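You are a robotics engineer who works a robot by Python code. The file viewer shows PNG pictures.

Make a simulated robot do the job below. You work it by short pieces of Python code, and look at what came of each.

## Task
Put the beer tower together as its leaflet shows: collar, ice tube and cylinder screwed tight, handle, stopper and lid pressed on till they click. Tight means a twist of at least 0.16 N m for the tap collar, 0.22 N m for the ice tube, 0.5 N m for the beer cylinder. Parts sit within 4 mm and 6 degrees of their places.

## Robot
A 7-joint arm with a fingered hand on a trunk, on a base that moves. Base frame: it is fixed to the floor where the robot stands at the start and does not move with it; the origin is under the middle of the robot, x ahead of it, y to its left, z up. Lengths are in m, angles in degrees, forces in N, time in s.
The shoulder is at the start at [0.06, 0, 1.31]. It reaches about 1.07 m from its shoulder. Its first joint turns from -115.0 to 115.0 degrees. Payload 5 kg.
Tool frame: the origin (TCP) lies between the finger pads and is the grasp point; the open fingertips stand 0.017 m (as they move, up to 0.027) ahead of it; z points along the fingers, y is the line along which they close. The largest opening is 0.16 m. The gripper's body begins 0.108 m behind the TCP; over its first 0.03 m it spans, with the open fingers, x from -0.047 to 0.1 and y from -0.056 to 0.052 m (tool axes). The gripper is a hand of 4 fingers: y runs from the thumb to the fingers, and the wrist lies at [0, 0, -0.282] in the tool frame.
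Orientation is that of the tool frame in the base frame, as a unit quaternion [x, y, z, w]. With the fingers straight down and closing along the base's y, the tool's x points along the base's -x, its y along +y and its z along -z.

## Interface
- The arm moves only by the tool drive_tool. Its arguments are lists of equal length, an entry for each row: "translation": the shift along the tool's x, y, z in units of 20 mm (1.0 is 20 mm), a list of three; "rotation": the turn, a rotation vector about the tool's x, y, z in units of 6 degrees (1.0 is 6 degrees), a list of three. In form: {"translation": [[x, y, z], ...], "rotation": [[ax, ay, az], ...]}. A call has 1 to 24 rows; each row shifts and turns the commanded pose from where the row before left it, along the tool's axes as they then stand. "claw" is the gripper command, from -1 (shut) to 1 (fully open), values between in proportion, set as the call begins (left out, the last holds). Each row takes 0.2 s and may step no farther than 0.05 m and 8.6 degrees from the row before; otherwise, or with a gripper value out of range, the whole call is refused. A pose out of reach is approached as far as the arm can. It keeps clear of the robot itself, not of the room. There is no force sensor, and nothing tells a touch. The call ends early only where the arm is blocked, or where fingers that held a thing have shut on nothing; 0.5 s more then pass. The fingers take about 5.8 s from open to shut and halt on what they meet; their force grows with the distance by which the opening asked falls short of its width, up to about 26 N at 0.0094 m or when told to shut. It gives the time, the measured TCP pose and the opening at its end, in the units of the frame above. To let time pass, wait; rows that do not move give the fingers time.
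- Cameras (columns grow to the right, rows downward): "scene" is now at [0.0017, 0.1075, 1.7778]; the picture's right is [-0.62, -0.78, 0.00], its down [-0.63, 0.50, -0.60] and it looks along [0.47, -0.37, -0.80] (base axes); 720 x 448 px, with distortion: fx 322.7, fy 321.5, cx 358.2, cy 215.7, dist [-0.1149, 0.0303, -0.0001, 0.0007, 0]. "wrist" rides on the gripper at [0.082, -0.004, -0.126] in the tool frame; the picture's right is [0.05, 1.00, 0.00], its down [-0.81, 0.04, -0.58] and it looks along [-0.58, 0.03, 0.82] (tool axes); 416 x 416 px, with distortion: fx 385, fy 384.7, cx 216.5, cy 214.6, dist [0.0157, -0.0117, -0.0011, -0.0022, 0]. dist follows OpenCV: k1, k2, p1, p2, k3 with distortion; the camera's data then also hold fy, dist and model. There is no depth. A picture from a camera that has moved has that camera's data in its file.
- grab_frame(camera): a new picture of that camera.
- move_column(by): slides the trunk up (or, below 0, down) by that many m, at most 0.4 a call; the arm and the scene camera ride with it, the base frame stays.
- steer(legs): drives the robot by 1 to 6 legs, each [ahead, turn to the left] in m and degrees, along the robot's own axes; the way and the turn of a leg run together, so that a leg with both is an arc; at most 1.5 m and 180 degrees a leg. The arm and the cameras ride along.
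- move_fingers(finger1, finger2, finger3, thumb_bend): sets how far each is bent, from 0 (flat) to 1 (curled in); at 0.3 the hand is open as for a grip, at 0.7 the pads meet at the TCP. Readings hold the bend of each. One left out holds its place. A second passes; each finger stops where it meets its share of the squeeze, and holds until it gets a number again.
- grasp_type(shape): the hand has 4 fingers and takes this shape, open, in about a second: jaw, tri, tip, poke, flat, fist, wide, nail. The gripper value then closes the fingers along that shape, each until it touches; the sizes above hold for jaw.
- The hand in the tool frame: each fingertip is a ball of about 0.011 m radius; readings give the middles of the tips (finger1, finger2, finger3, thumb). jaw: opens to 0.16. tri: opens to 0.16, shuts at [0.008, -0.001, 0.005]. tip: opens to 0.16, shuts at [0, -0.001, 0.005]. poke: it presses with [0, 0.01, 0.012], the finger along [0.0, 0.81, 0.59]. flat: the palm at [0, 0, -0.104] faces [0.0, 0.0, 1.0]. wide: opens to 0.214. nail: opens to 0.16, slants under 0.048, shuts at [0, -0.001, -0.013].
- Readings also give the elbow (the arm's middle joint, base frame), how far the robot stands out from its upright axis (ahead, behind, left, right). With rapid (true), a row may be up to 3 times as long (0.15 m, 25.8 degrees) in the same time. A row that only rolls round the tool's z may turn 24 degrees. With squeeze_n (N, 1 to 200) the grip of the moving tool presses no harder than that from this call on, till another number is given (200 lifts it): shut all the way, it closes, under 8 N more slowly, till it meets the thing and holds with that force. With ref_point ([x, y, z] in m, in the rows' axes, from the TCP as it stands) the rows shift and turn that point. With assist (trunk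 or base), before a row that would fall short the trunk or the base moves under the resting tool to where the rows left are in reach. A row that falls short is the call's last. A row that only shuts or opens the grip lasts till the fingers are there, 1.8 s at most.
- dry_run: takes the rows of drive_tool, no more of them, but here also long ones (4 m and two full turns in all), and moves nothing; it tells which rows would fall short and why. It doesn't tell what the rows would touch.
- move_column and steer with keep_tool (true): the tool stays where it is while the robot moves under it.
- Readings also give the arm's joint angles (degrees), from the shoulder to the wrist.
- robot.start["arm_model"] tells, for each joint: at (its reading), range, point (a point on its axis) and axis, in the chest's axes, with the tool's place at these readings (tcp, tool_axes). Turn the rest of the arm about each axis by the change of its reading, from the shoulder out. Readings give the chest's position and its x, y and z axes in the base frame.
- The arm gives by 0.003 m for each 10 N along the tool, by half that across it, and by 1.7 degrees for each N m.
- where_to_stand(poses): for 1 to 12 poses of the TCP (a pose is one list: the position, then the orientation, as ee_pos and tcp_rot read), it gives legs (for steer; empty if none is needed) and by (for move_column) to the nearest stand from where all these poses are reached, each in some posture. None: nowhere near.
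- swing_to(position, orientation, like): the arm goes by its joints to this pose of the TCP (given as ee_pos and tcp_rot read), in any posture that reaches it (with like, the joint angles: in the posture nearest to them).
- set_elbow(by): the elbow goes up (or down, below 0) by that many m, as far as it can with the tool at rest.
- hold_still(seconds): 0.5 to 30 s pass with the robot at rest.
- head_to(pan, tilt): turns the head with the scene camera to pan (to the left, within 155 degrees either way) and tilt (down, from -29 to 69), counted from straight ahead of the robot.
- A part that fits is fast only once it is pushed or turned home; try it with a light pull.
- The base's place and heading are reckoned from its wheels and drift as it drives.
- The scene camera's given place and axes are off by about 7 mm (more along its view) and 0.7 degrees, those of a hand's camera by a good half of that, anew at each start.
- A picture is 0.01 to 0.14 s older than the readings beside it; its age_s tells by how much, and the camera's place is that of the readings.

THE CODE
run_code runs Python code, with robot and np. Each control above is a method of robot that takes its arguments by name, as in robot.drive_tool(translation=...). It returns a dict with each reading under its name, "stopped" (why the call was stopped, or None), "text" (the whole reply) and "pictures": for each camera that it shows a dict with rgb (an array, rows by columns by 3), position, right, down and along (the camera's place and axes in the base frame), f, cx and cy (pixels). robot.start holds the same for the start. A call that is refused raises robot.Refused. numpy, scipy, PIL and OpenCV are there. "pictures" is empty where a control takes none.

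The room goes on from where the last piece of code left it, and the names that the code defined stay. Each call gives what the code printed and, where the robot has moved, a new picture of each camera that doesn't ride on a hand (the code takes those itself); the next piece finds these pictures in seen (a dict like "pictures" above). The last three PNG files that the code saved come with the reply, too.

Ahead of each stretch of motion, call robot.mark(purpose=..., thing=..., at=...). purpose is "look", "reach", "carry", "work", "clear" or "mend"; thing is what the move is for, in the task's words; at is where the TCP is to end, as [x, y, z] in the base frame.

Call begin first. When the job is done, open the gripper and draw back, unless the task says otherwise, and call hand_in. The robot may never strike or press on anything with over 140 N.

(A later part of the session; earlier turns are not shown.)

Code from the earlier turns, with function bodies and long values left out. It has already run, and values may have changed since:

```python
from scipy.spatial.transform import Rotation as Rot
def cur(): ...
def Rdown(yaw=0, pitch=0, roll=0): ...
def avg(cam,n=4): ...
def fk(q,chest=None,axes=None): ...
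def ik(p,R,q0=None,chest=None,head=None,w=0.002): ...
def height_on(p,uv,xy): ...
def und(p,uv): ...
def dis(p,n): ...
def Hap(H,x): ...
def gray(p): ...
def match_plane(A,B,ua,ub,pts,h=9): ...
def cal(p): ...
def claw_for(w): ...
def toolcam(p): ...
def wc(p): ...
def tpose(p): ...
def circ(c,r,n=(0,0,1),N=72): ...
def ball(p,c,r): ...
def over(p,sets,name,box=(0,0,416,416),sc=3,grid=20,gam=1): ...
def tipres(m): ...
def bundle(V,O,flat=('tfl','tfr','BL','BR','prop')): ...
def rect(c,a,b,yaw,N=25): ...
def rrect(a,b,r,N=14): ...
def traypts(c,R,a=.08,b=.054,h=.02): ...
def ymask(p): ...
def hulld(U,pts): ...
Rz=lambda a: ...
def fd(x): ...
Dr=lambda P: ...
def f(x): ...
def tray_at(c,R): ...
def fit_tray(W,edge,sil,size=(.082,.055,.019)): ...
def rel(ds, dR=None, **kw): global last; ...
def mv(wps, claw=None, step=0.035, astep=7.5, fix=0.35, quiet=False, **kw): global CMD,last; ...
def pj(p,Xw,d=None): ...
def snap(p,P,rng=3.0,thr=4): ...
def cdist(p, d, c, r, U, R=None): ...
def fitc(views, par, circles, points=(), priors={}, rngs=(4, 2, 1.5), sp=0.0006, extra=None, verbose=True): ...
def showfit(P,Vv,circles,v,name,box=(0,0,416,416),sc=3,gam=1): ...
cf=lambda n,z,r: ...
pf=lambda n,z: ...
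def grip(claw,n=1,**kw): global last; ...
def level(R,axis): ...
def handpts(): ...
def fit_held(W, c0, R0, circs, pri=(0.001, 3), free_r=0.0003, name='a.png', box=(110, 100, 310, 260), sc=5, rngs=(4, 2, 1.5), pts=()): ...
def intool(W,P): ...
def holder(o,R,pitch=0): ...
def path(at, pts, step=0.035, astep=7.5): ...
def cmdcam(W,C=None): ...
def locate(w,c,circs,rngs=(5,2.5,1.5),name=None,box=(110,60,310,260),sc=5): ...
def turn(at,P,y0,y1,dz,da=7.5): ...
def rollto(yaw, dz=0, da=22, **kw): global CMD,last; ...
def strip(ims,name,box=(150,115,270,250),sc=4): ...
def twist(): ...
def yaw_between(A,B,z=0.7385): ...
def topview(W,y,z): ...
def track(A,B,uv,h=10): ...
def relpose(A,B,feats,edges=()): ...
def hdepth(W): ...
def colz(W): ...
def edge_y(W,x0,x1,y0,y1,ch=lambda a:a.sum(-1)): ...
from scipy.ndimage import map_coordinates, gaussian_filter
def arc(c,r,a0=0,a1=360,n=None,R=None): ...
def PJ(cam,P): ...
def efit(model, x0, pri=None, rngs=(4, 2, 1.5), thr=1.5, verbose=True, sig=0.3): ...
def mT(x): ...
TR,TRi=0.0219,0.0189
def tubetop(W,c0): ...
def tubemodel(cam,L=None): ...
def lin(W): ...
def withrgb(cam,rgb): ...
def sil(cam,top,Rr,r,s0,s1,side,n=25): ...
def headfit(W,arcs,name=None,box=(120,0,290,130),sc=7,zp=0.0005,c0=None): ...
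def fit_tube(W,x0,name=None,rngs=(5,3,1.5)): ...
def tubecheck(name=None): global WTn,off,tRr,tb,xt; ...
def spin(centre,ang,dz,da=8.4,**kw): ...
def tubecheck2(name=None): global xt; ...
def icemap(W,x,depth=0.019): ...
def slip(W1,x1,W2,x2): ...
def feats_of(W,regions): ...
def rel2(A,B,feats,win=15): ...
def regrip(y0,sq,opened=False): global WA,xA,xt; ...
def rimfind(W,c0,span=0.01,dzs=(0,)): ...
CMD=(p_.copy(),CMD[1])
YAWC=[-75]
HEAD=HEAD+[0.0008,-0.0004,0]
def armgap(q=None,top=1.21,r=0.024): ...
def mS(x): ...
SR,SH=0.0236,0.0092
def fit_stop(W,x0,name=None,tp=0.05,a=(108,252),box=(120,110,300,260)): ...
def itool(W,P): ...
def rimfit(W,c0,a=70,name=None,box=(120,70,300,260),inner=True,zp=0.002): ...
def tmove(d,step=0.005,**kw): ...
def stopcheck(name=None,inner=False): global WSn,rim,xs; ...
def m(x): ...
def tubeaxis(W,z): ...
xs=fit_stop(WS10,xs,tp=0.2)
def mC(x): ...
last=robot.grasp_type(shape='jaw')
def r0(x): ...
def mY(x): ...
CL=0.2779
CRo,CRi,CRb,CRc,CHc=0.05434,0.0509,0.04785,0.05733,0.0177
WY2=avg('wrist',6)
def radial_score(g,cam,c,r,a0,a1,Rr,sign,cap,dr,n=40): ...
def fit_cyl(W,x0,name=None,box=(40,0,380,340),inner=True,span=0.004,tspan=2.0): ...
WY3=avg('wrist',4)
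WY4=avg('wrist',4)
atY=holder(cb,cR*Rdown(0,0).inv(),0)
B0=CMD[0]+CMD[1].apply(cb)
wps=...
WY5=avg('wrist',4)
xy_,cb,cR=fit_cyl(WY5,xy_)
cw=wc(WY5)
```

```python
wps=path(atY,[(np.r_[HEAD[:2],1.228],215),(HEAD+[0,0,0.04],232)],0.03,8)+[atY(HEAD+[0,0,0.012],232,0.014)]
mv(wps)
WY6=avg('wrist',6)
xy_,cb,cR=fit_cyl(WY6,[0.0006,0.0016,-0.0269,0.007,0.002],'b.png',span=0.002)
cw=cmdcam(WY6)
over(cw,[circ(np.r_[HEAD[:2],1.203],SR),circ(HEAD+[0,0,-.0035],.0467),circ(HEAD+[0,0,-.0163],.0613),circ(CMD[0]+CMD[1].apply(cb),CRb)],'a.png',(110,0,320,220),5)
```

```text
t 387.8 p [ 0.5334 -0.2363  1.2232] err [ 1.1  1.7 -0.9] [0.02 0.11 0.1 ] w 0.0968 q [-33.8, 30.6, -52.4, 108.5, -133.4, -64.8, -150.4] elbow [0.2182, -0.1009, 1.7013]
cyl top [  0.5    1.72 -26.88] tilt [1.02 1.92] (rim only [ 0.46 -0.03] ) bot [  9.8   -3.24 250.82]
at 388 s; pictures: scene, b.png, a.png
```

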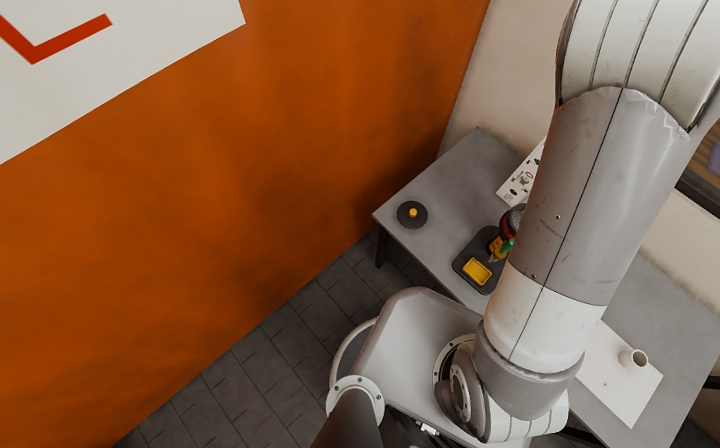

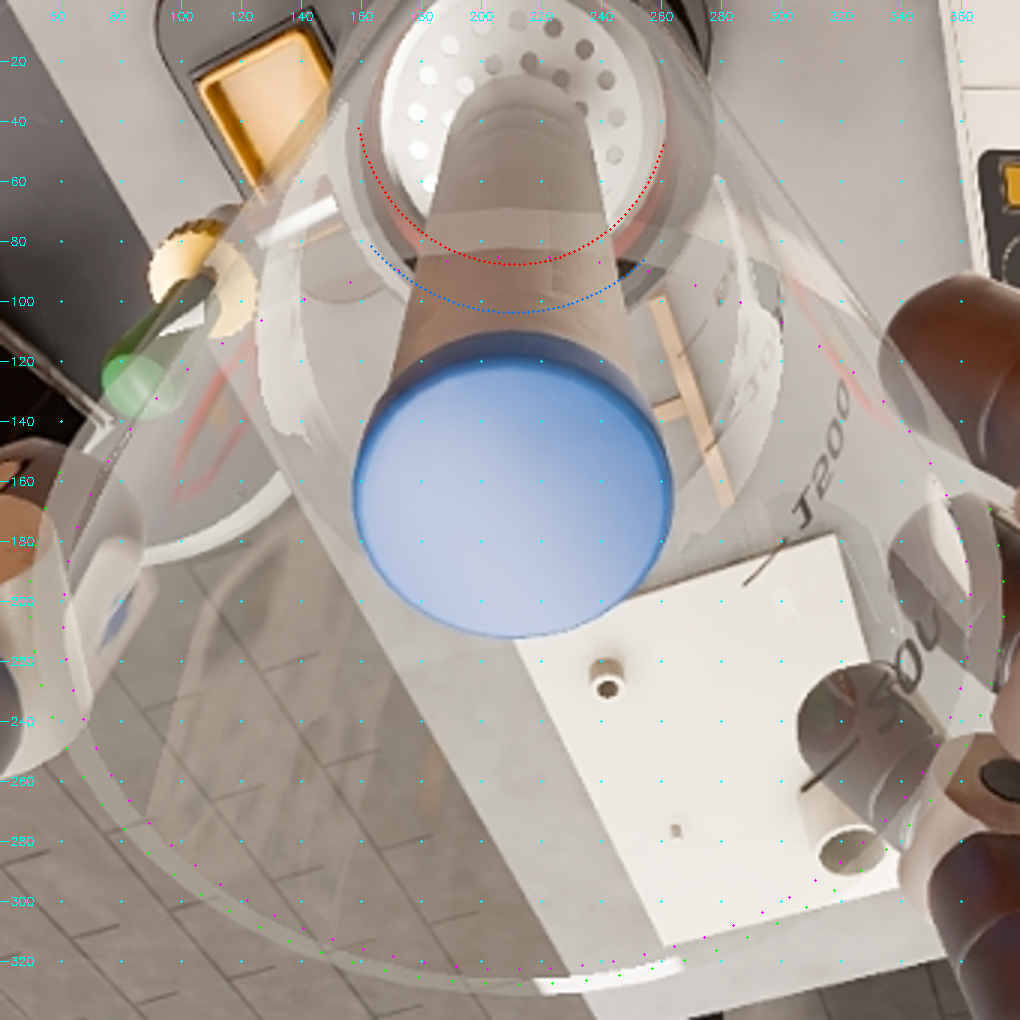

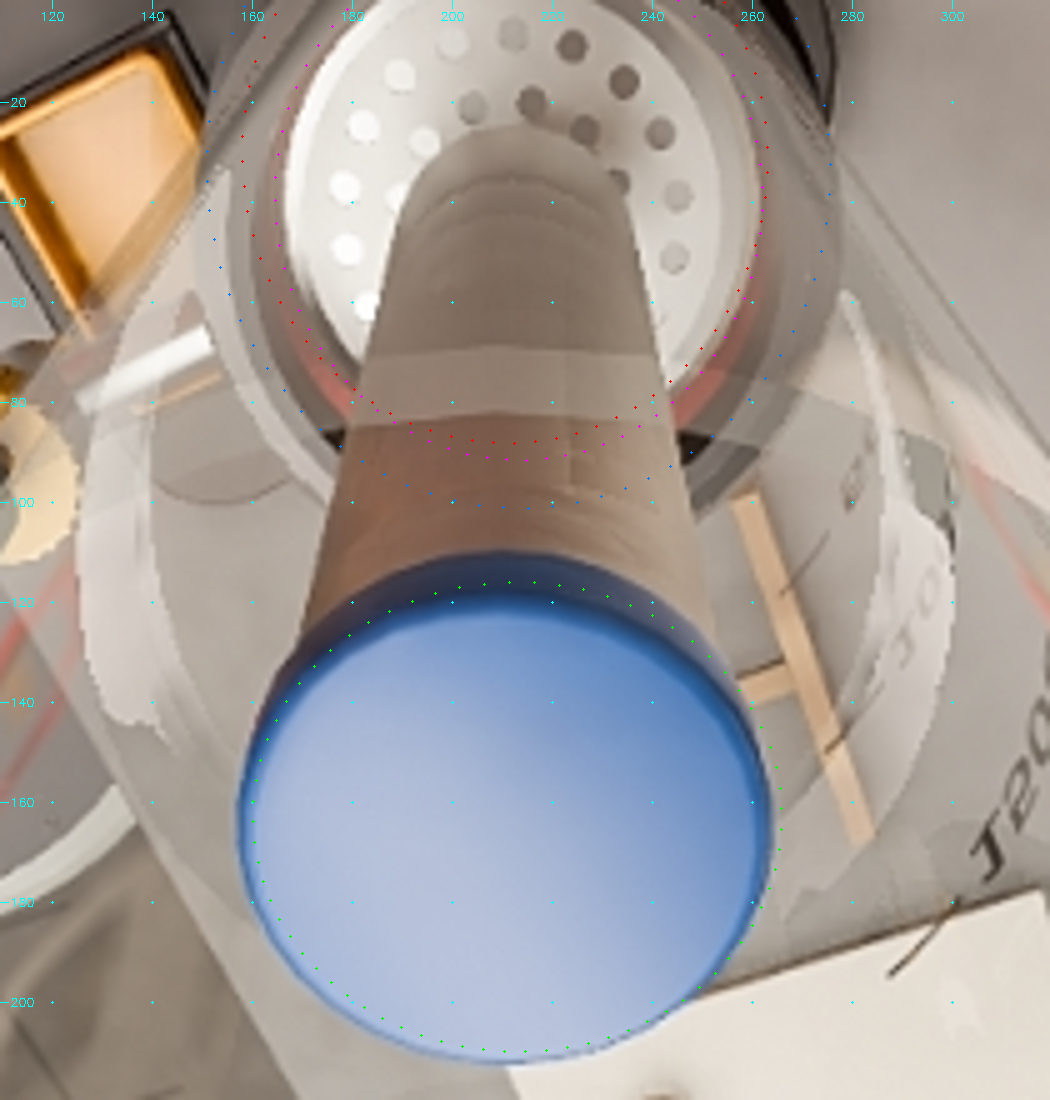

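```python
XY0=np.array([0.00064,0.00158,-0.02694,np.radians(0.41),np.radians(0.1)])
def cylcheck(name=None,x0=None,neck=True,h0=None):
    global WYn,xy_,cb,cR,hx,xs
    WYn=W=avg('wrist',6); cam0=toolcam(W); cam=lin(cam0); x0=XY0 if x0 is None else x0
    def m(x):
        Rr=Rot.from_rotvec([x[3],x[4],0]); B=x[:3]+Rr.apply([0,0,CL]); Bc=x[:3]+Rr.apply([0,0,CL-CHc])
        o=[(cam,arc(x[:3],CRo,60,300,R=Rr)),(cam,arc(x[:3],CRi,R=Rr)),(cam,arc(x[:3],CRo,-25,25,R=Rr,n=20))]
        for a0,a1 in ((95,132),(228,265)):
            o+=[(cam,arc(Bc,CRc,a0,a1+8,R=Rr,n=25)),(cam,arc(Bc,CRo,a0,a1+8,R=Rr,n=25))]
            if neck: o+=[(cam,arc(B,CRb,a0,a1,R=Rr,n=30))]
        return o
    xy_=efit(m,x0,pri=[.003,.003,.003,.01,.01],rngs=(2,1.4,1.2),verbose=False,thr=0.6)
    cR=Rot.from_rotvec([xy_[3],xy_[4],0]); cb=xy_[:3]+cR.apply([0,0,CL])
    print('cyl top',np.round(xy_[:3]*1e3,2),'tilt',np.round(np.degrees(xy_[3:5]),2),'bot',np.round(cb*1e3,2))
    s0=CMD[1].inv().apply(np.r_[HEAD[:2],1.2035]-CMD[0]) if h0 is None else h0
    blue=cam0['rgb'].astype(float); blue=gaussian_filter(blue[:,:,2]-blue[:,:,0],0.6); gr=np.arange(-0.004,0.0041,0.001); I=Rot.identity()
    s0=max(((radial_score(blue,cam0,c,SR,100,260,I,-1,30,0.0007)+radial_score(blue,cam0,c+[0,0,SH],SR,-60,60,I,-1,30,0.0007),tuple(c)) for c in (s0+[a,b,d] for a in gr for b in gr for d in gr)))[1]
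    xs=fit_stop(W,[*s0,0,0],tp=0.004,a=(95,265))
    def mh(x):
        H=x[:3]; ax=xs[:3]-H; ax/=np.linalg.norm(ax); Rr=Rot.align_vectors([-ax],[[0,0,1]])[0]; Tb=H+ax*0.0259
        o=[(cam,arc(Tb,TR,-75,75,R=Rr,n=40)),(cam,sil(cam,Tb,Rr,TR,-0.06,-0.008,-1,15)),(cam,sil(cam,Tb,Rr,TR,-0.06,-0.008,1,15))]
        if neck: o+=[(cam,arc(H-ax*0.0035,0.0467,a0,a1,R=Rr,n=35)) for a0,a1 in ((60,135),(225,300))]
        return o
    g0=xs[:3]+CMD[1].inv().apply([0,0,-0.2400])
    hx=efit(mh,g0,pri=[.005,.005,.0002],rngs=(3,2,1.2),verbose=False,thr=0.6)
    print('head in tool',np.round(hx*1e3,2),'head - collar bottom',np.round((hx-cb)*1e3,2),'stopper - cyl top',np.round((xs[:3]-xy_[:3])*1e3,2))
    if name: over(cam0,[p for c_,p in m(xy_)+mh(hx)],name,(135,0,295,125),7)
cylcheck('a.png')
```

```text
cyl top [  0.72   1.62 -27.01] tilt [0.43 0.07] bot [  1.07  -0.46 250.89]
stopper top in tool [-0.37  0.05 19.65] tilt [-2.79 -0.01]
head in tool [ -0.24  -1.03 262.55] head - collar bottom [-1.32 -0.56 11.66] stopper - cyl top [-1.09 -1.57 46.66]
at 388 s; pictures: a.png
```

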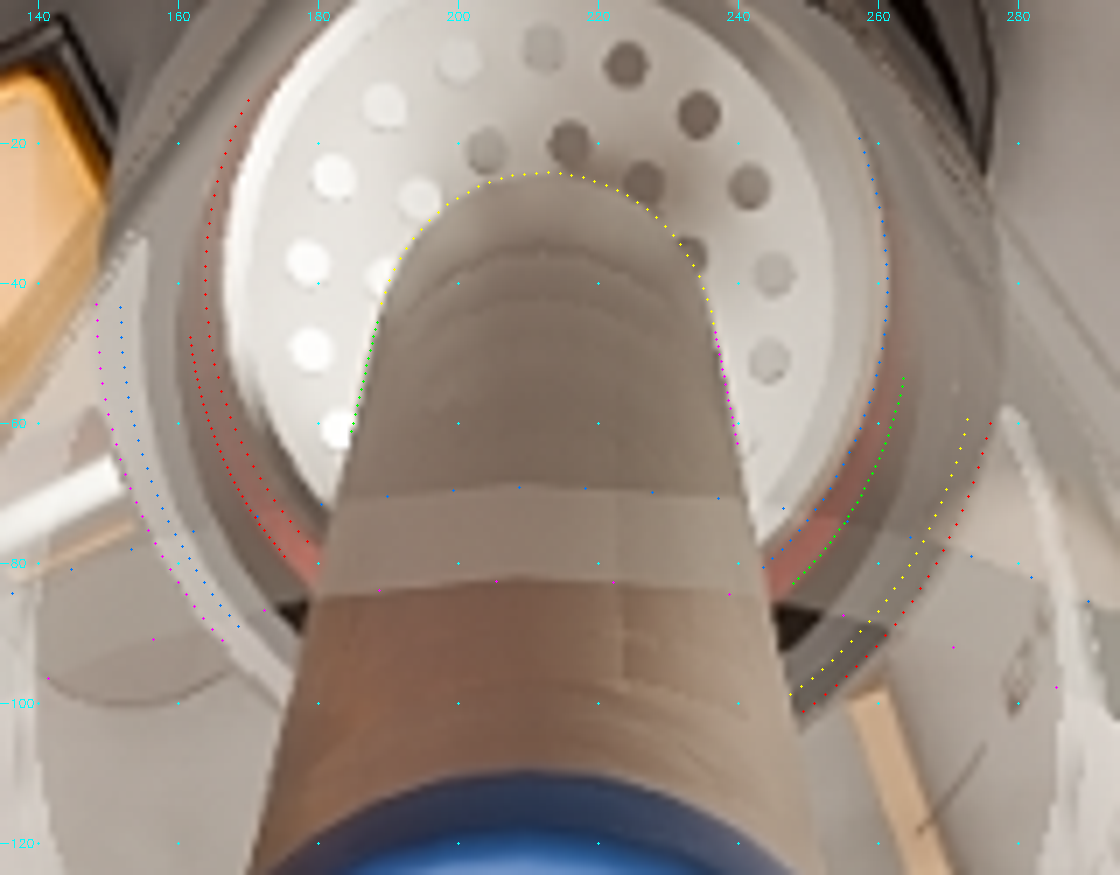

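```python
d=hx-cb
mv([(CMD[0]+CMD[1].apply([d[0]*0.9,d[1]*1.0,0.006]),CMD[1],0.007),(CMD[0]+CMD[1].apply([d[0]*0.9,d[1]*1.0,0.0125]),CMD[1],0.0035)],fix=0)
cylcheck('a.png'); fit_stop(WYn,xs,'b.png',tp=0.004,a=(95,265),box=(130,100,290,245))
```

```text
t 388.7 p [ 0.5324 -0.2371  1.2116] err [0.9 1.  0.3] [ 0.06 -0.01  0.03] w 0.0966 q [-33.2, 31.5, -51.6, 109.4, -132.8, -62.8, -151.9] elbow [0.2215, -0.1011, 1.6962]
cyl top [  0.72   1.52 -27.04] tilt [0.5  0.15] bot [  1.44  -0.88 250.85]
stopper top in tool [-0.48  1.15  6.9 ] tilt [-1.77  0.18]
head in tool [ -4.67  -0.52 269.91] head - collar bottom [-6.11  0.36 19.06] stopper - cyl top [-1.2  -0.37 33.94]
stopper top in tool [-0.41  1.11  6.71] tilt [-2.02  0.34]
at 389 s; pictures: scene, a.png, b.png
```

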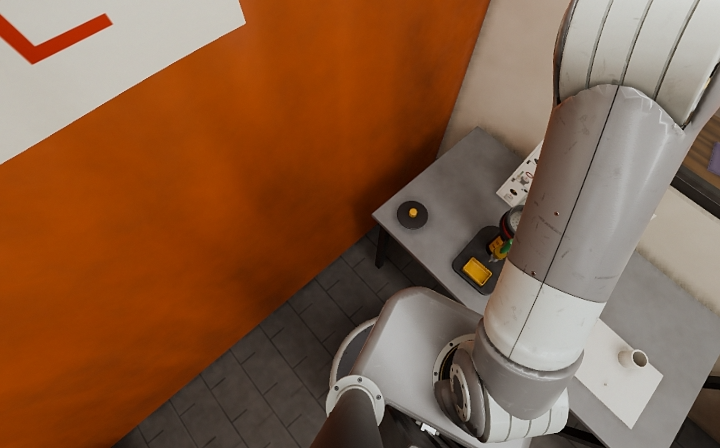

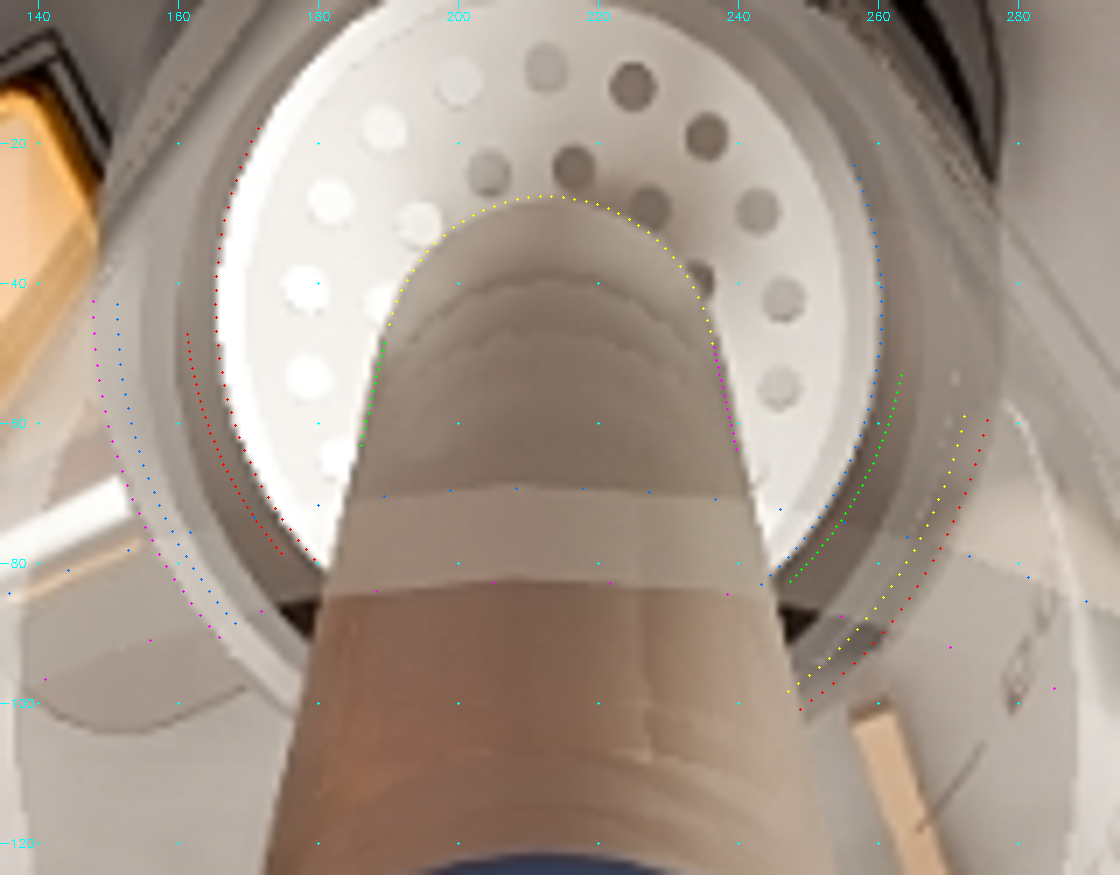

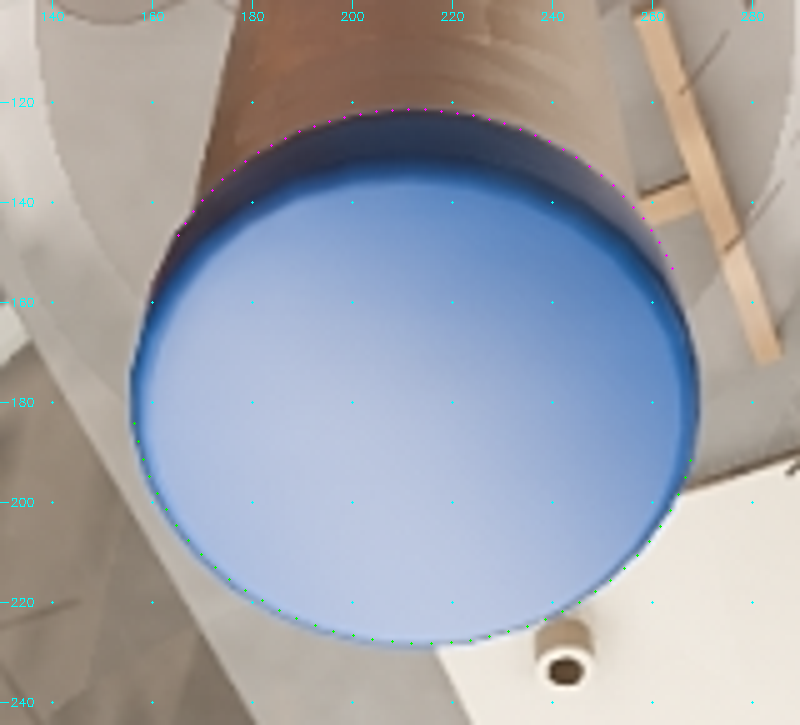

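```python
def headxy(W,zh,top):
    cam=lin(toolcam(W))
    def mh(x):
        H=np.r_[x,zh]; ax=top-H; ax/=np.linalg.norm(ax); Rr=Rot.align_vectors([-ax],[[0,0,1]])[0]; Tb=H+ax*0.0259
        return [(cam,arc(Tb,TR,-75,75,R=Rr,n=40)),(cam,sil(cam,Tb,Rr,TR,-0.06,-0.008,-1,15)),(cam,sil(cam,Tb,Rr,TR,-0.06,-0.008,1,15))]
    return np.r_[efit(mh,[0,-0.0005],rngs=(3,2,1.2),verbose=False,thr=0.6),zh]
print(headxy(WY6,0.26255,np.array([-0.0004,0.0003,0.0197])))
hx=headxy(WYn,0.2500,xs[:3]); print(hx, hx-np.array([0.0011,-0.00045,0.2509]))
WY7=WYn
```

```text
[-0.0004 -0.0011  0.2626]
[-0.0011 -0.0004  0.25  ] [-0.0022  0.0001 -0.0009]
at 389 s; pictures: none, as the robot has not moved
```

```python
def cylcheck2(zh,name=None):
    global WYn,xy_,cb,cR,hx,xs
    WYn=W=avg('wrist',6); cam0=toolcam(W); cam=lin(cam0)
    def m(x):
        Rr=Rot.from_rotvec([x[3],x[4],0]); Bc=x[:3]+Rr.apply([0,0,CL-CHc])
        o=[(cam,arc(x[:3],CRo,60,300,R=Rr)),(cam,arc(x[:3],CRi,R=Rr)),(cam,arc(x[:3],CRo,-25,25,R=Rr,n=20))]
        for a0,a1 in ((95,138),(222,265)):
            o+=[(cam,arc(Bc,r,a0,a1,R=Rr,n=25)) for r in (CRc,CRo,CRb+0.0002)]
        return o
    xy_=efit(m,xy_,pri=[.003,.003,.003,.01,.01],rngs=(2,1.4,1.2),verbose=False,thr=0.6)
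    cR=Rot.from_rotvec([xy_[3],xy_[4],0]); cb=xy_[:3]+cR.apply([0,0,CL])
    print('cyl top',np.round(xy_[:3]*1e3,2),'tilt',np.round(np.degrees(xy_[3:5]),2),'bot',np.round(cb*1e3,2))
    rgb=cam0['rgb'].astype(float); bl=np.clip((rgb[:,:,2]-rgb[:,:,0])/(rgb.sum(2)+30)*600+20,0,60); blue=gaussian_filter(bl,0.6); gr=np.arange(-0.004,0.0041,0.001); I=Rot.identity()
    s0=np.array([0,0.001,zh-0.2429])
    s0=max(((radial_score(blue,cam0,c,SR,100,260,I,-1,60,0.0007)+radial_score(blue,cam0,c+[0,0,SH],SR,-45,45,I,-1,60,0.0007),tuple(c)) for c in (s0+[a,b,d] for a in gr for b in gr for d in gr)))[1]
    cb_=withrgb(cam0,np.repeat(bl[:,:,None],3,2))
    ms=lambda x:[(cb_,arc(x,SR+0.0001,92,268,n=60)),(cam,arc(x+[0,0,SH],SR,-45,45,n=30))]
    xs=efit(ms,s0,rngs=(2.5,1.5),verbose=False)
    hx=headxy(W,xs[2]+0.2429,xs)
    print('stopper',np.round(xs*1e3,2),'head',np.round(hx*1e3,2),'head - collar bottom',np.round((hx-cb)*1e3,2),'stopper - cyl top',np.round((xs[:3]-xy_[:3])*1e3,2))
    if name: over(cam0,[p for c_,p in m(xy_)+ms(xs)],name,(135,0,295,250),4)
cylcheck2(0.25)
d=hx-cb
mv([(CMD[0]+CMD[1].apply([d[0]*0.8,d[1]*0.8,0.0008]),CMD[1]),(CMD[0]+CMD[1].apply([d[0]*0.8,d[1]*0.8,0.0045]),CMD[1],0.002)],fix=0)
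cylcheck2(0.2455,'a.png')
```

```text
cyl top [  0.67   1.5  -26.95] tilt [0.43 0.  ] bot [  0.68  -0.57 250.95]
stopper [0.15 1.12 5.29] head [ -0.89  -0.36 248.19] head - collar bottom [-1.57  0.21 -2.76] stopper - cyl top [-0.53 -0.38 32.24]
t 389.4 p [ 0.5325 -0.2374  1.2112] err [1.6 1.8 4.4] [ 0.22 -0.07 -0.07] w 0.0963 q [-32.9, 31.5, -51.4, 109.4, -132.6, -62.7, -152.2] elbow [0.2203, -0.1022, 1.698]
cyl top [  0.83   1.4  -27.25] tilt [ 0.42 -0.19] bot [ -0.07  -0.65 250.64]
stopper [0.29 0.99 4.86] head [ -1.41  -0.56 247.76] head - collar bottom [-1.34  0.1  -2.88] stopper - cyl top [-0.54 -0.41 32.11]
at 389 s; pictures: scene, a.png
```

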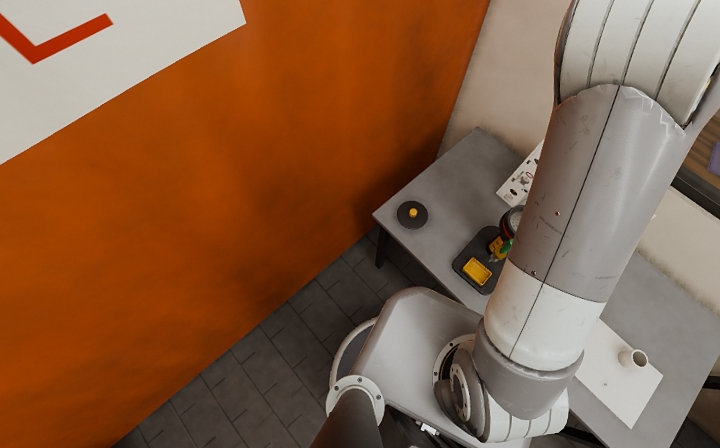

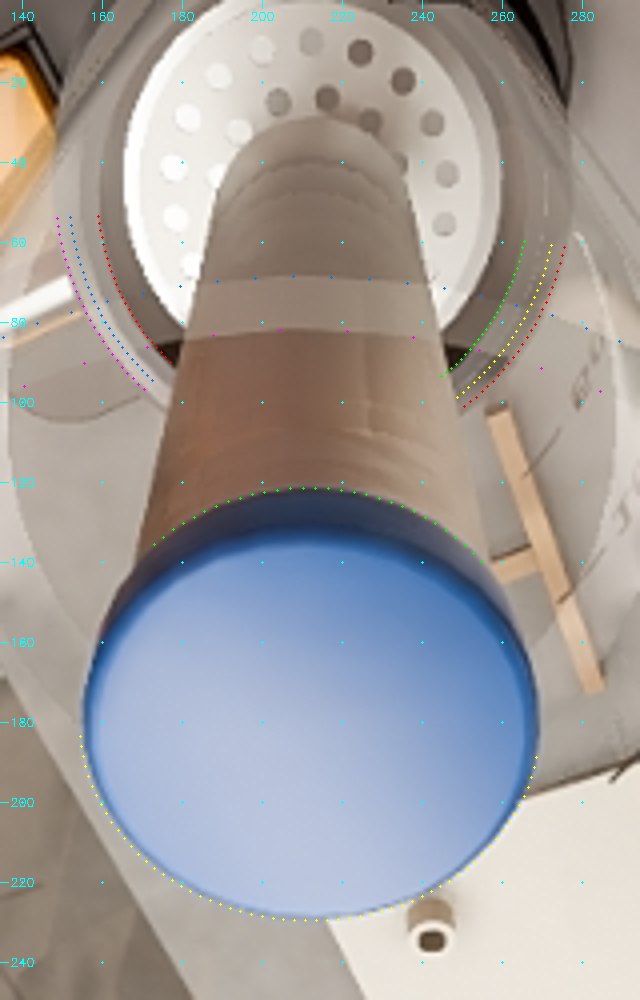

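```python
WY8=WYn
tmove([-0.0003,0,-0.005],0.003)
cylcheck2(0.249,'a.png')
strip([WY7,WY8,WYn],'b.png',(140,0,285,115),4)
```

```text
t 390.1 p [ 0.5324 -0.2376  1.2116] err [ 1.7  1.8 -0.2] [0.01 0.09 0.03] w 0.0963 q [-33.1, 31.3, -51.6, 109.4, -132.8, -62.8, -152.0] elbow [0.2214, -0.1051, 1.696]
cyl top [  0.78   1.39 -26.96] tilt [ 0.43 -0.05] bot [  0.53  -0.71 250.93]
stopper [0.28 0.99 5.23] head [ -0.94  -0.53 248.13] head - collar bottom [-1.47  0.18 -2.8 ] stopper - cyl top [-0.5  -0.4  32.19]
at 390 s; pictures: scene, a.png, b.png
```

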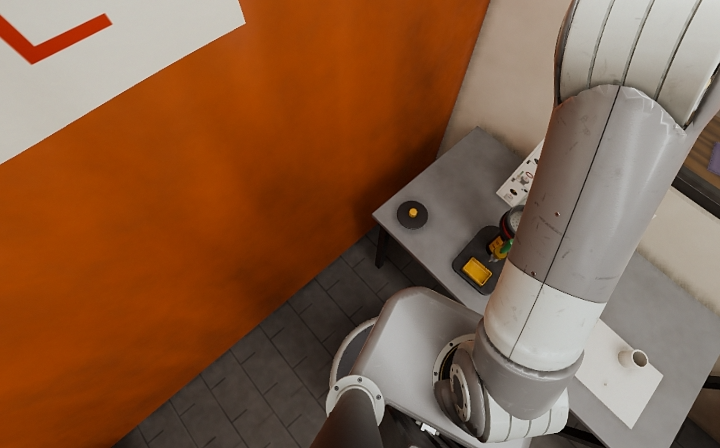

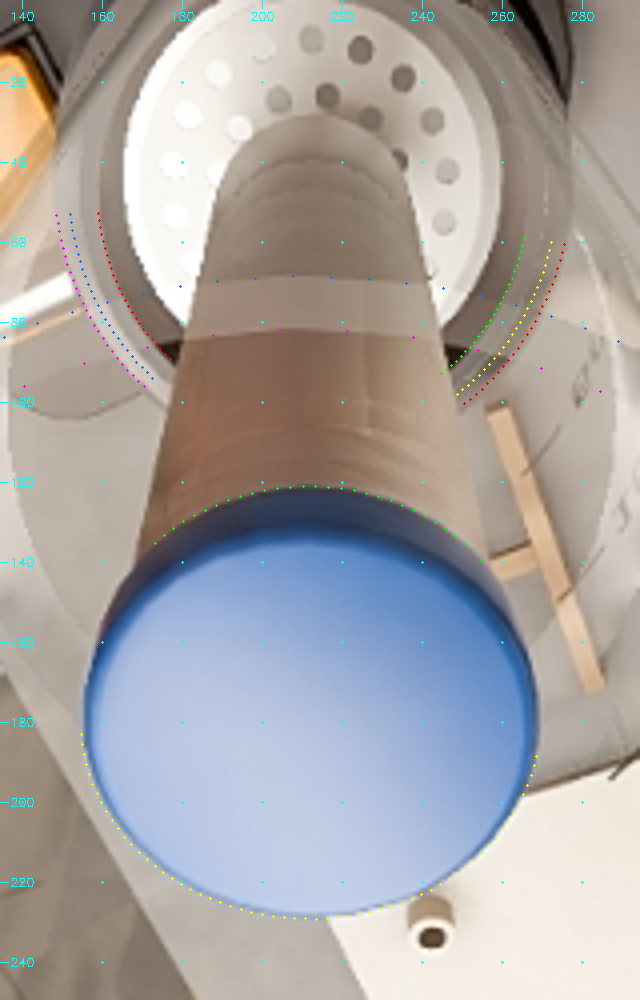

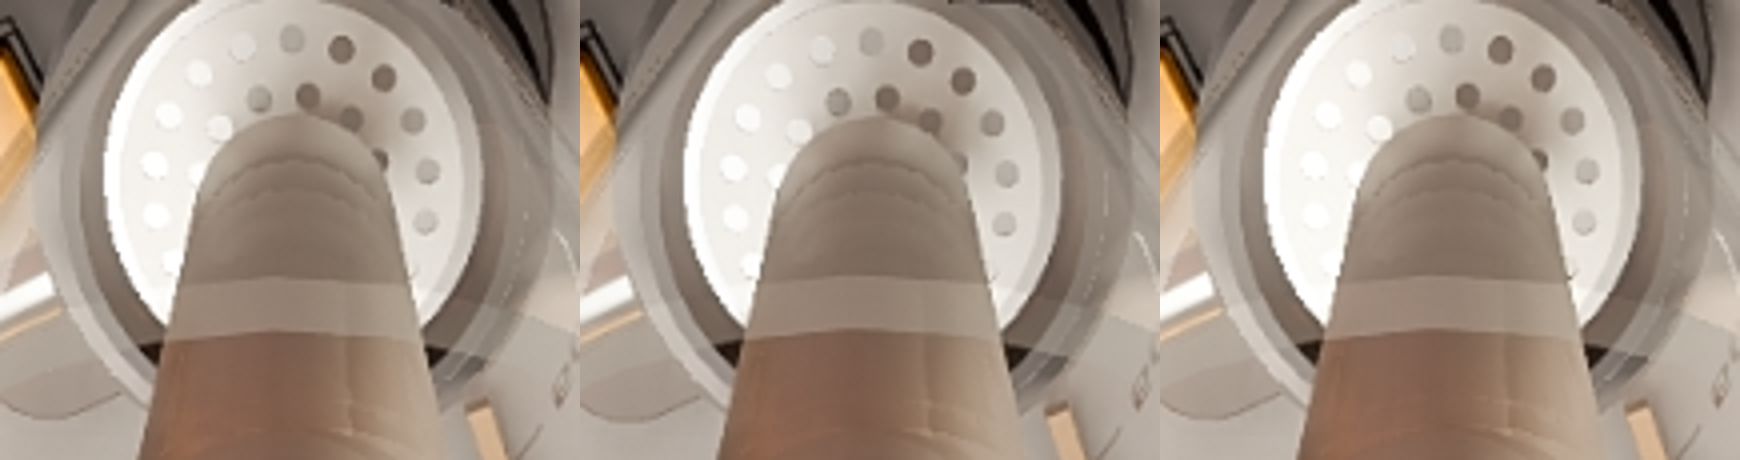

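```python
robot.mark(purpose="work",thing="beer cylinder",at=[float(HEAD[0]),float(HEAD[1]),1.2])
def spin_t(pt,ang,dz,da=8.4,shift=(0,0,0),**kw):
    n=int(np.ceil(abs(ang)/da)); p0,R0=CMD; p0=p0+R0.apply(shift); c=p0+R0.apply(pt)
    wps=[]
    for i in range(1,n+1):
        Q=Rot.from_euler('z',ang*i/n,degrees=True)
        wps.append((c+Q.apply(p0-c)+[0,0,dz*i/n],Q*R0))
    return mv(wps,astep=8.55,fix=0,**kw)
WY9=WYn
spin_t([0.0007,0.0012,0],-90,-0.0013,shift=(0.002,-0.0003,0.0005))
cylcheck2(0.2472)
strip([WY9,WYn],'b.png',(0,0,416,416),2)
```

```text
t 392.7 p [ 0.5342 -0.2377  1.211 ] err [ 0.9 -1.3  1. ] [-0.09 -0.21 -0.09] w 0.0963 q [-41.4, 39.9, -64.9, 108.8, -118.9, -70.0, -68.2] elbow [0.2296, -0.0474, 1.6664]
cyl top [  0.75   1.43 -26.95] tilt [ 0.55 -0.32] bot [ -0.8   -1.22 250.93]
stopper [0.16 1.21 4.1 ] head [ -1.67  -0.73 247.  ] head - collar bottom [-0.87  0.49 -3.93] stopper - cyl top [-0.59 -0.22 31.05]
at 393 s; pictures: scene, b.png
```

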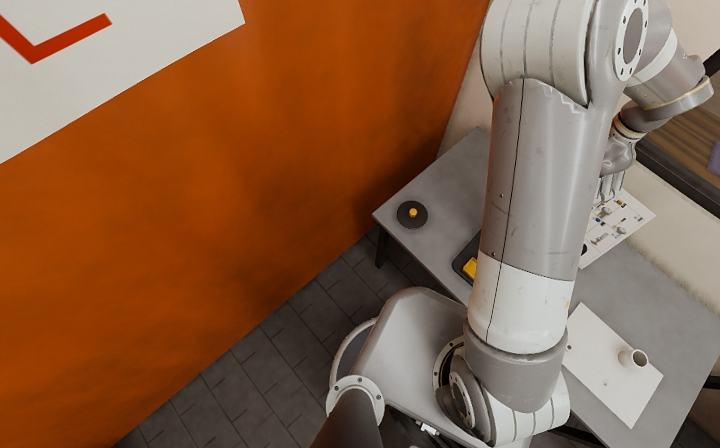

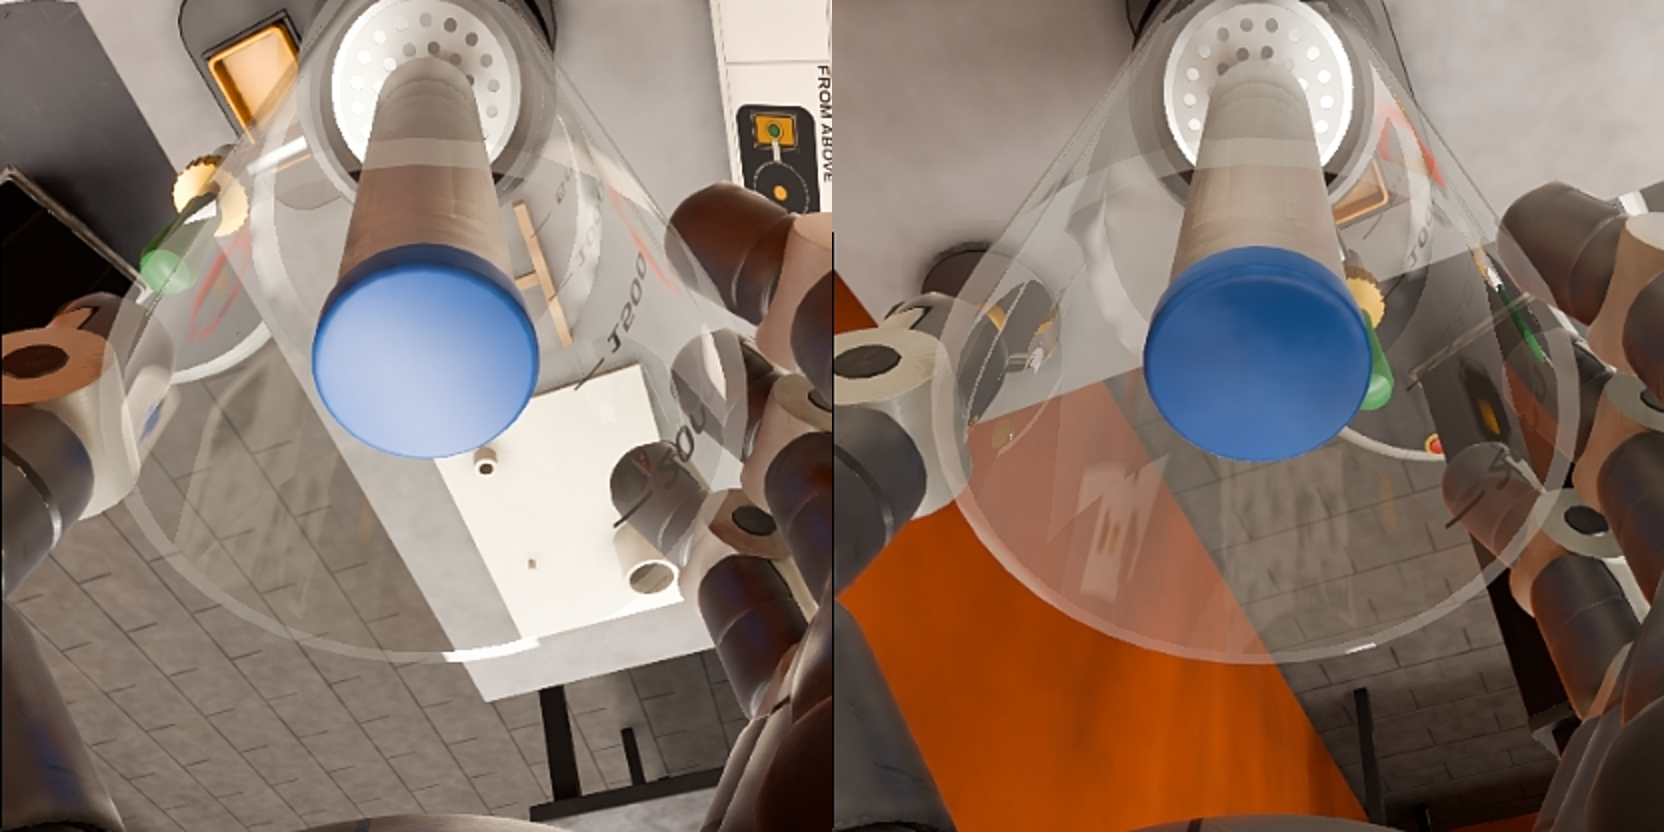

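```python
WY10=WYn
spin_t([0.0007,0.0012,0],-232,-0.0025)
cylcheck2(0.2444)
print(last["joints allow a turn about the tool's z of"])
strip([WY10,WYn],'b.png',(0,0,416,416),2)
```

```text
t 399.0 p [ 0.5325 -0.2371  1.2087] err [0.6 1.4 1.2] [ 0.11  0.06 -0.35] w 0.096 q [-47.7, 54.1, -79.7, 109.7, -97.9, -83.4, 157.2] elbow [0.2471, 0.0133, 1.5982]
cyl top [  0.74   1.36 -26.98] tilt [ 0.41 -0.19] bot [ -0.19  -0.64 250.92]
stopper [0.22 1.09 1.56] head [ -1.47  -0.61 244.46] head - collar bottom [-1.28  0.03 -6.46] stopper - cyl top [-0.51 -0.27 28.53]
[10.0, -360.0]
at 399 s; pictures: scene, b.png
```

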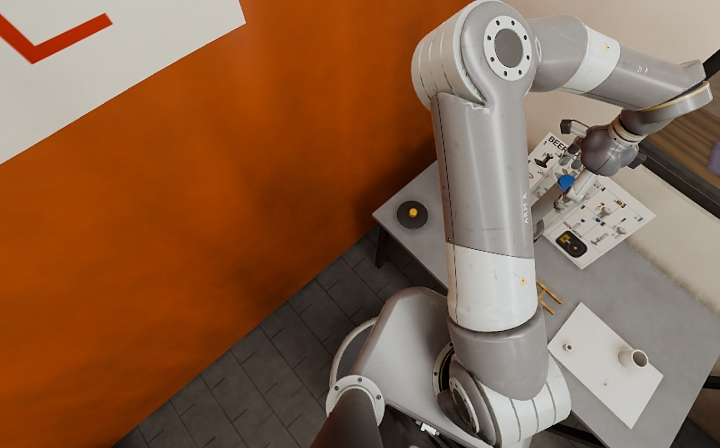

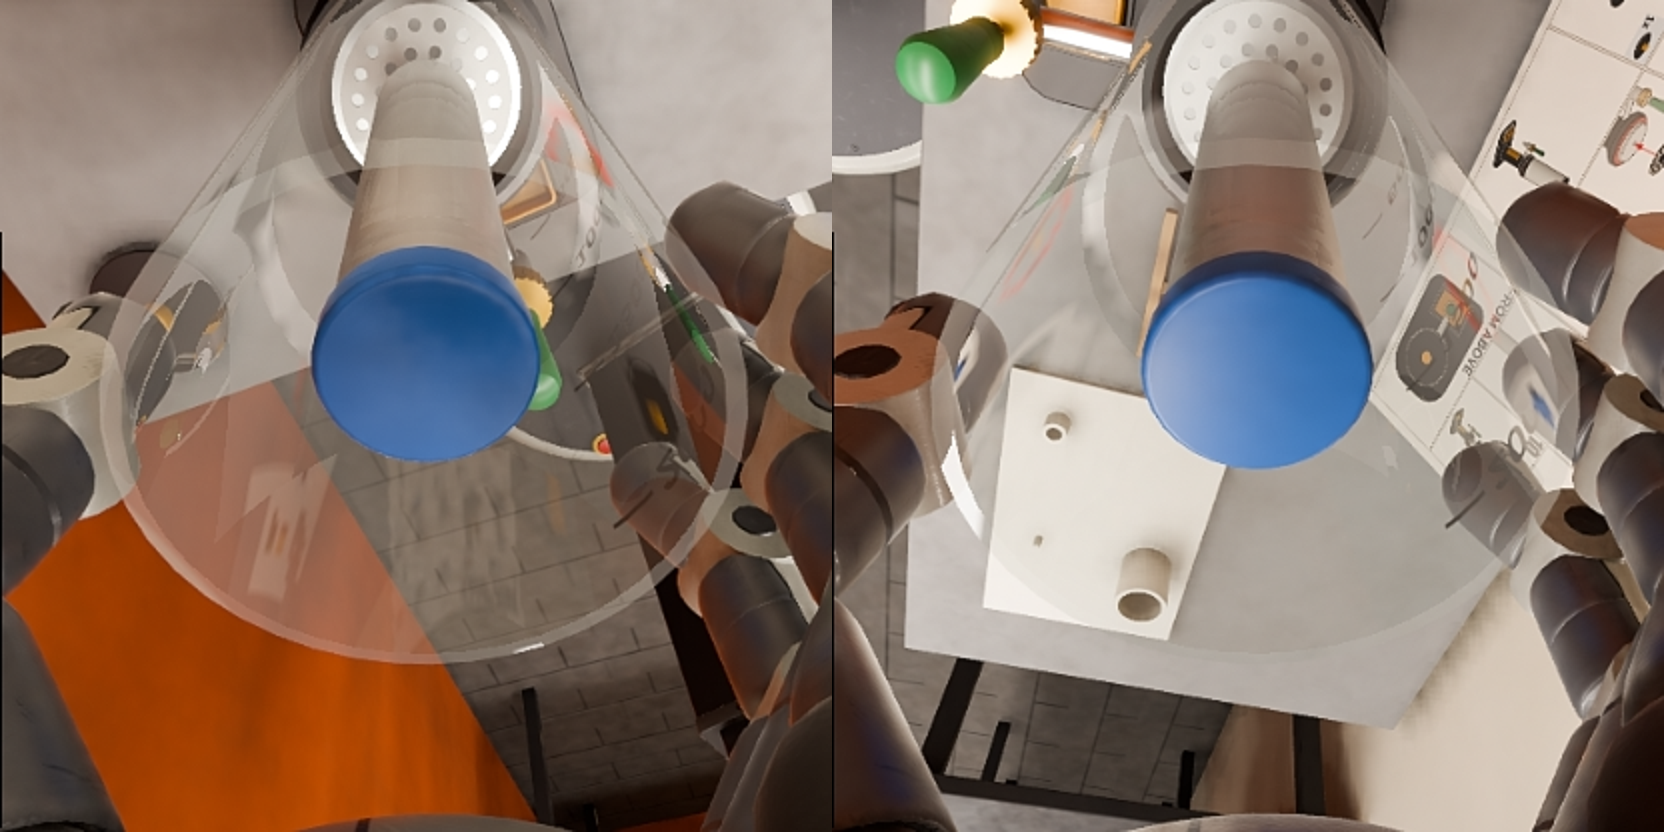

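```python
WY11=WYn
grip(claw_for(0.126),1)
def cylfree(name=None):
    global xy_,WYn
    W=avg('wrist',3); cam0=toolcam(W)
    rgb=cam0['rgb'].astype(float); bl=np.clip((rgb[:,:,2]-rgb[:,:,0])/(rgb.sum(2)+30)*600+20,0,60); blue=gaussian_filter(bl,0.6); gr=np.arange(-0.004,0.0041,0.001); I=Rot.identity()
    s0=max(((radial_score(blue,cam0,c,SR,100,260,I,-1,60,0.0007)+radial_score(blue,cam0,c+[0,0,SH],SR,-45,45,I,-1,60,0.0007),tuple(c)) for c in (xs+[a,b,d] for a in gr for b in gr for d in gr)))[1]
    cb_=withrgb(cam0,np.repeat(bl[:,:,None],3,2)); cam=lin(cam0)
    s=efit(lambda x:[(cb_,arc(x,SR+0.0001,92,268,n=60)),(cam,arc(x+[0,0,SH],SR,-45,45,n=30))],s0,rngs=(2.5,1.5),verbose=False)
    h=headxy(W,s[2]+0.2429,s)
    top=xy_[:3]+(s-xs); bot=h+[0.0013,-0.0001,0]
    xy_=np.r_[top,-(bot[1]-top[1])/CL,(bot[0]-top[0])/CL]
    cylcheck2(s[2]+0.2429,name)
cylfree()
FY=feats_of(WY11,[((185,10,255,70),0.9625,8),((330,55,375,100),0.76,5),((375,35,405,90),0.83,4),((100,200,125,225),0.74,2),((138,272,175,315),0.79,3),((70,295,82,308),0.726,1),((162,312,175,325),0.726,1),((272,355,290,368),0.724,1),((30,15,70,55),1.035,2),((30,315,45,330),0.724,1),((280,160,320,200),0.76,3)])
rel2(WY11,WYn,FY); WY11f=WYn
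```

```text
t 400.3 None w 0.1239 [[0.0299, 0.075, 0.0067], [-0.0006, 0.074, 0.0064], [-0.0302, 0.0733, 0.0061], [0.0, -0.0751, 0.0043]] [0.5322, -0.2384, 1.208]
cyl top [  2.23   1.47 -27.12] tilt [ 0.39 -0.21] bot [  1.21  -0.4  250.78]
stopper [1.69 1.25 1.46] head [  0.16  -0.44 244.36] head - collar bottom [-1.06 -0.03 -6.42] stopper - cyl top [-0.54 -0.22 28.57]
hand moved: rot deg [0.014 0.023 0.131] +- 0.008 mm [-0.1  -1.58  0.13] n 27 res 0.04
at 400 s; pictures: scene
```

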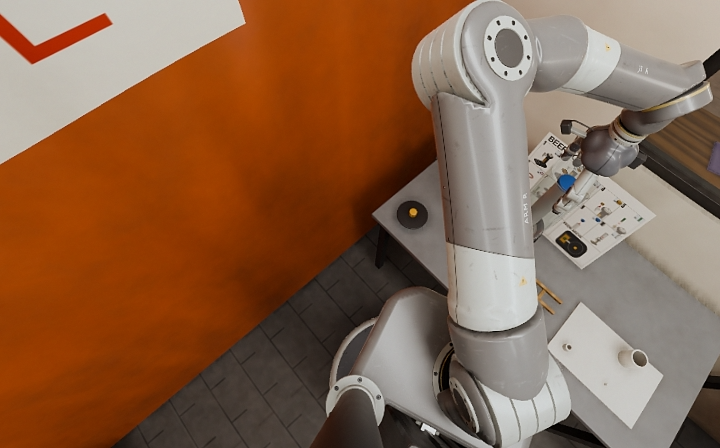

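```python
PT=np.array([0.0005,0.0011,0])
def rollabout(yaw,dz=0,da=22,**kw):
    global CMD,last
    ang=yaw-YAWC[0]; n=int(np.ceil(abs(ang)/da))
    last=robot.drive_tool(translation=[[0,0,-dz/n/0.02]]*n,rotation=[[0,0,-ang/n/6]]*n,ref_point=[float(v) for v in PT],**kw)
    if last['stopped']: print('STOPPED',last['text']); CMD=cur(); raise RuntimeError('stopped')
    p0,R0=CMD; c=p0+R0.apply(PT+[0,0,-dz]); R1=R0*Rot.from_euler('z',-ang,degrees=True); CMD=(c-R1.apply(PT),R1); YAWC[0]=yaw
    p,Rm=cur(); print('t',last['time'],'yaw',yaw,'p',p,'err',np.round((p-CMD[0])*1e3,1),np.round((Rm*CMD[1].inv()).as_rotvec(degrees=True),2),'w',last['gripper_width'],'q',last['joint angles'])
C=CMD[0]+CMD[1].apply(xy_[:3]+cR.apply([0,0,-xy_[2]]))
R=Rdown(-83,0)
mv([(C-R.apply(PT),R)],fix=0,astep=8.5); YAWC=[-83]
rollabout(232,0,da=23)
xs=xs-[xy_[0]-PT[0],xy_[1]-PT[1],0]; xy_[:2]=PT[:2]
cylfree()
d=np.r_[xy_[:2]-PT[:2],0]
if np.linalg.norm(d)>0.001: mv([(CMD[0]+CMD[1].apply(0.8*d),CMD[1])],fix=0,claw=-1,squeeze_n=12)
grip(-1,1,squeeze_n=12)
cylfree(); WY12=WYn
print(last['fingertips'])
```

```text
t 400.9 p [ 0.5327 -0.2368  1.2065] err [ 0.6  0.2 -1. ] [ 0.02 -0.32  0.13] w 0.1242 q [-47.7, 53.8, -79.4, 109.6, -98.4, -83.0, 150.1] elbow [0.2483, 0.0142, 1.6039]
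t 404.2 yaw 232 p [ 0.5319 -0.2371  1.2084] err [-0.1 -1.   0.9] [-0.1  -0.05  0.31] w 0.1242 q [-25.9, 28.0, -41.7, 109.4, -140.3, -60.0, -147.7]
cyl top [  1.05   1.56 -26.78] tilt [ 0.16 -0.26] bot [ -0.19   0.79 251.12]
stopper [0.53 1.37 1.7 ] head [ -1.18   0.79 244.6 ] head - collar bottom [-0.99 -0.   -6.52] stopper - cyl top [-0.52 -0.19 28.48]
t 406.5 None w 0.0998 [[0.0298, 0.0574, 0.0061], [-0.0004, 0.0653, 0.0059], [-0.0293, 0.0572, 0.0058], [-0.0007, -0.0623, 0.0044]] [0.5319, -0.2367, 1.2082]
cyl top [  0.66   1.76 -26.9 ] tilt [ 0.15 -0.26] bot [ -0.59   1.02 251.  ]
stopper [0.13 1.6  1.62] head [ -1.45   1.05 244.52] head - collar bottom [-0.86  0.03 -6.48] stopper - cyl top [-0.53 -0.16 28.52]
[[0.0298, 0.0574, 0.0061], [-0.0004, 0.0653, 0.0059], [-0.0293, 0.0572, 0.0058], [-0.0007, -0.0623, 0.0044]]
at 407 s; pictures: scene
```

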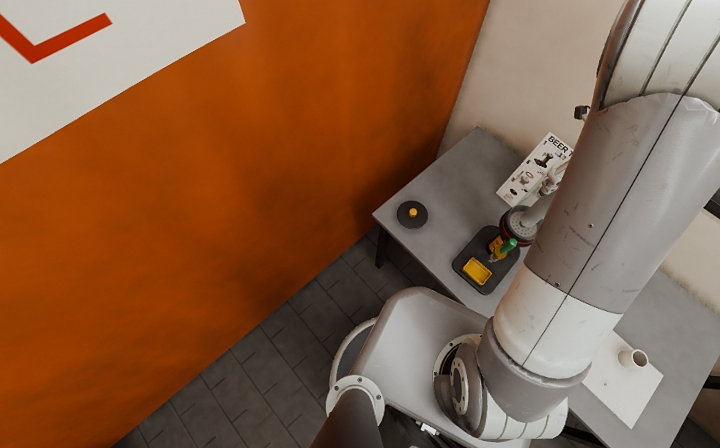

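```python
PT=np.array([0.0005,0.0015,0])
rollabout(-90,-0.0036,da=16)
xs=xs-[0,0,0.0036]
cylfree(); WY13=WYn
rel2(WY11f,WY13,FY)
strip([WY12,WY13],'b.png',(0,0,416,416),2)
```

```text
t 411.2 yaw -90 p [ 0.5316 -0.2392  1.2046] err [-0.4 -2.1  0.7] [-0.16 -0.16 -0.24] w 0.0985 q [-47.1, 52.5, -77.7, 109.7, -100.5, -80.9, 157.5]
cyl top [  0.58   1.45 -27.09] tilt [ 0.29 -0.04] bot [  0.39   0.06 250.81]
stopper [ 0.08  1.29 -1.95] head [ -0.73  -0.05 240.95] head - collar bottom [-1.12 -0.11 -9.85] stopper - cyl top [-0.5  -0.15 25.14]
hand moved: rot deg [-0.231  0.073 -0.115] +- 0.009 mm [-0.07  1.79 -3.87] n 28 res 0.073
at 411 s; pictures: scene, b.png
```

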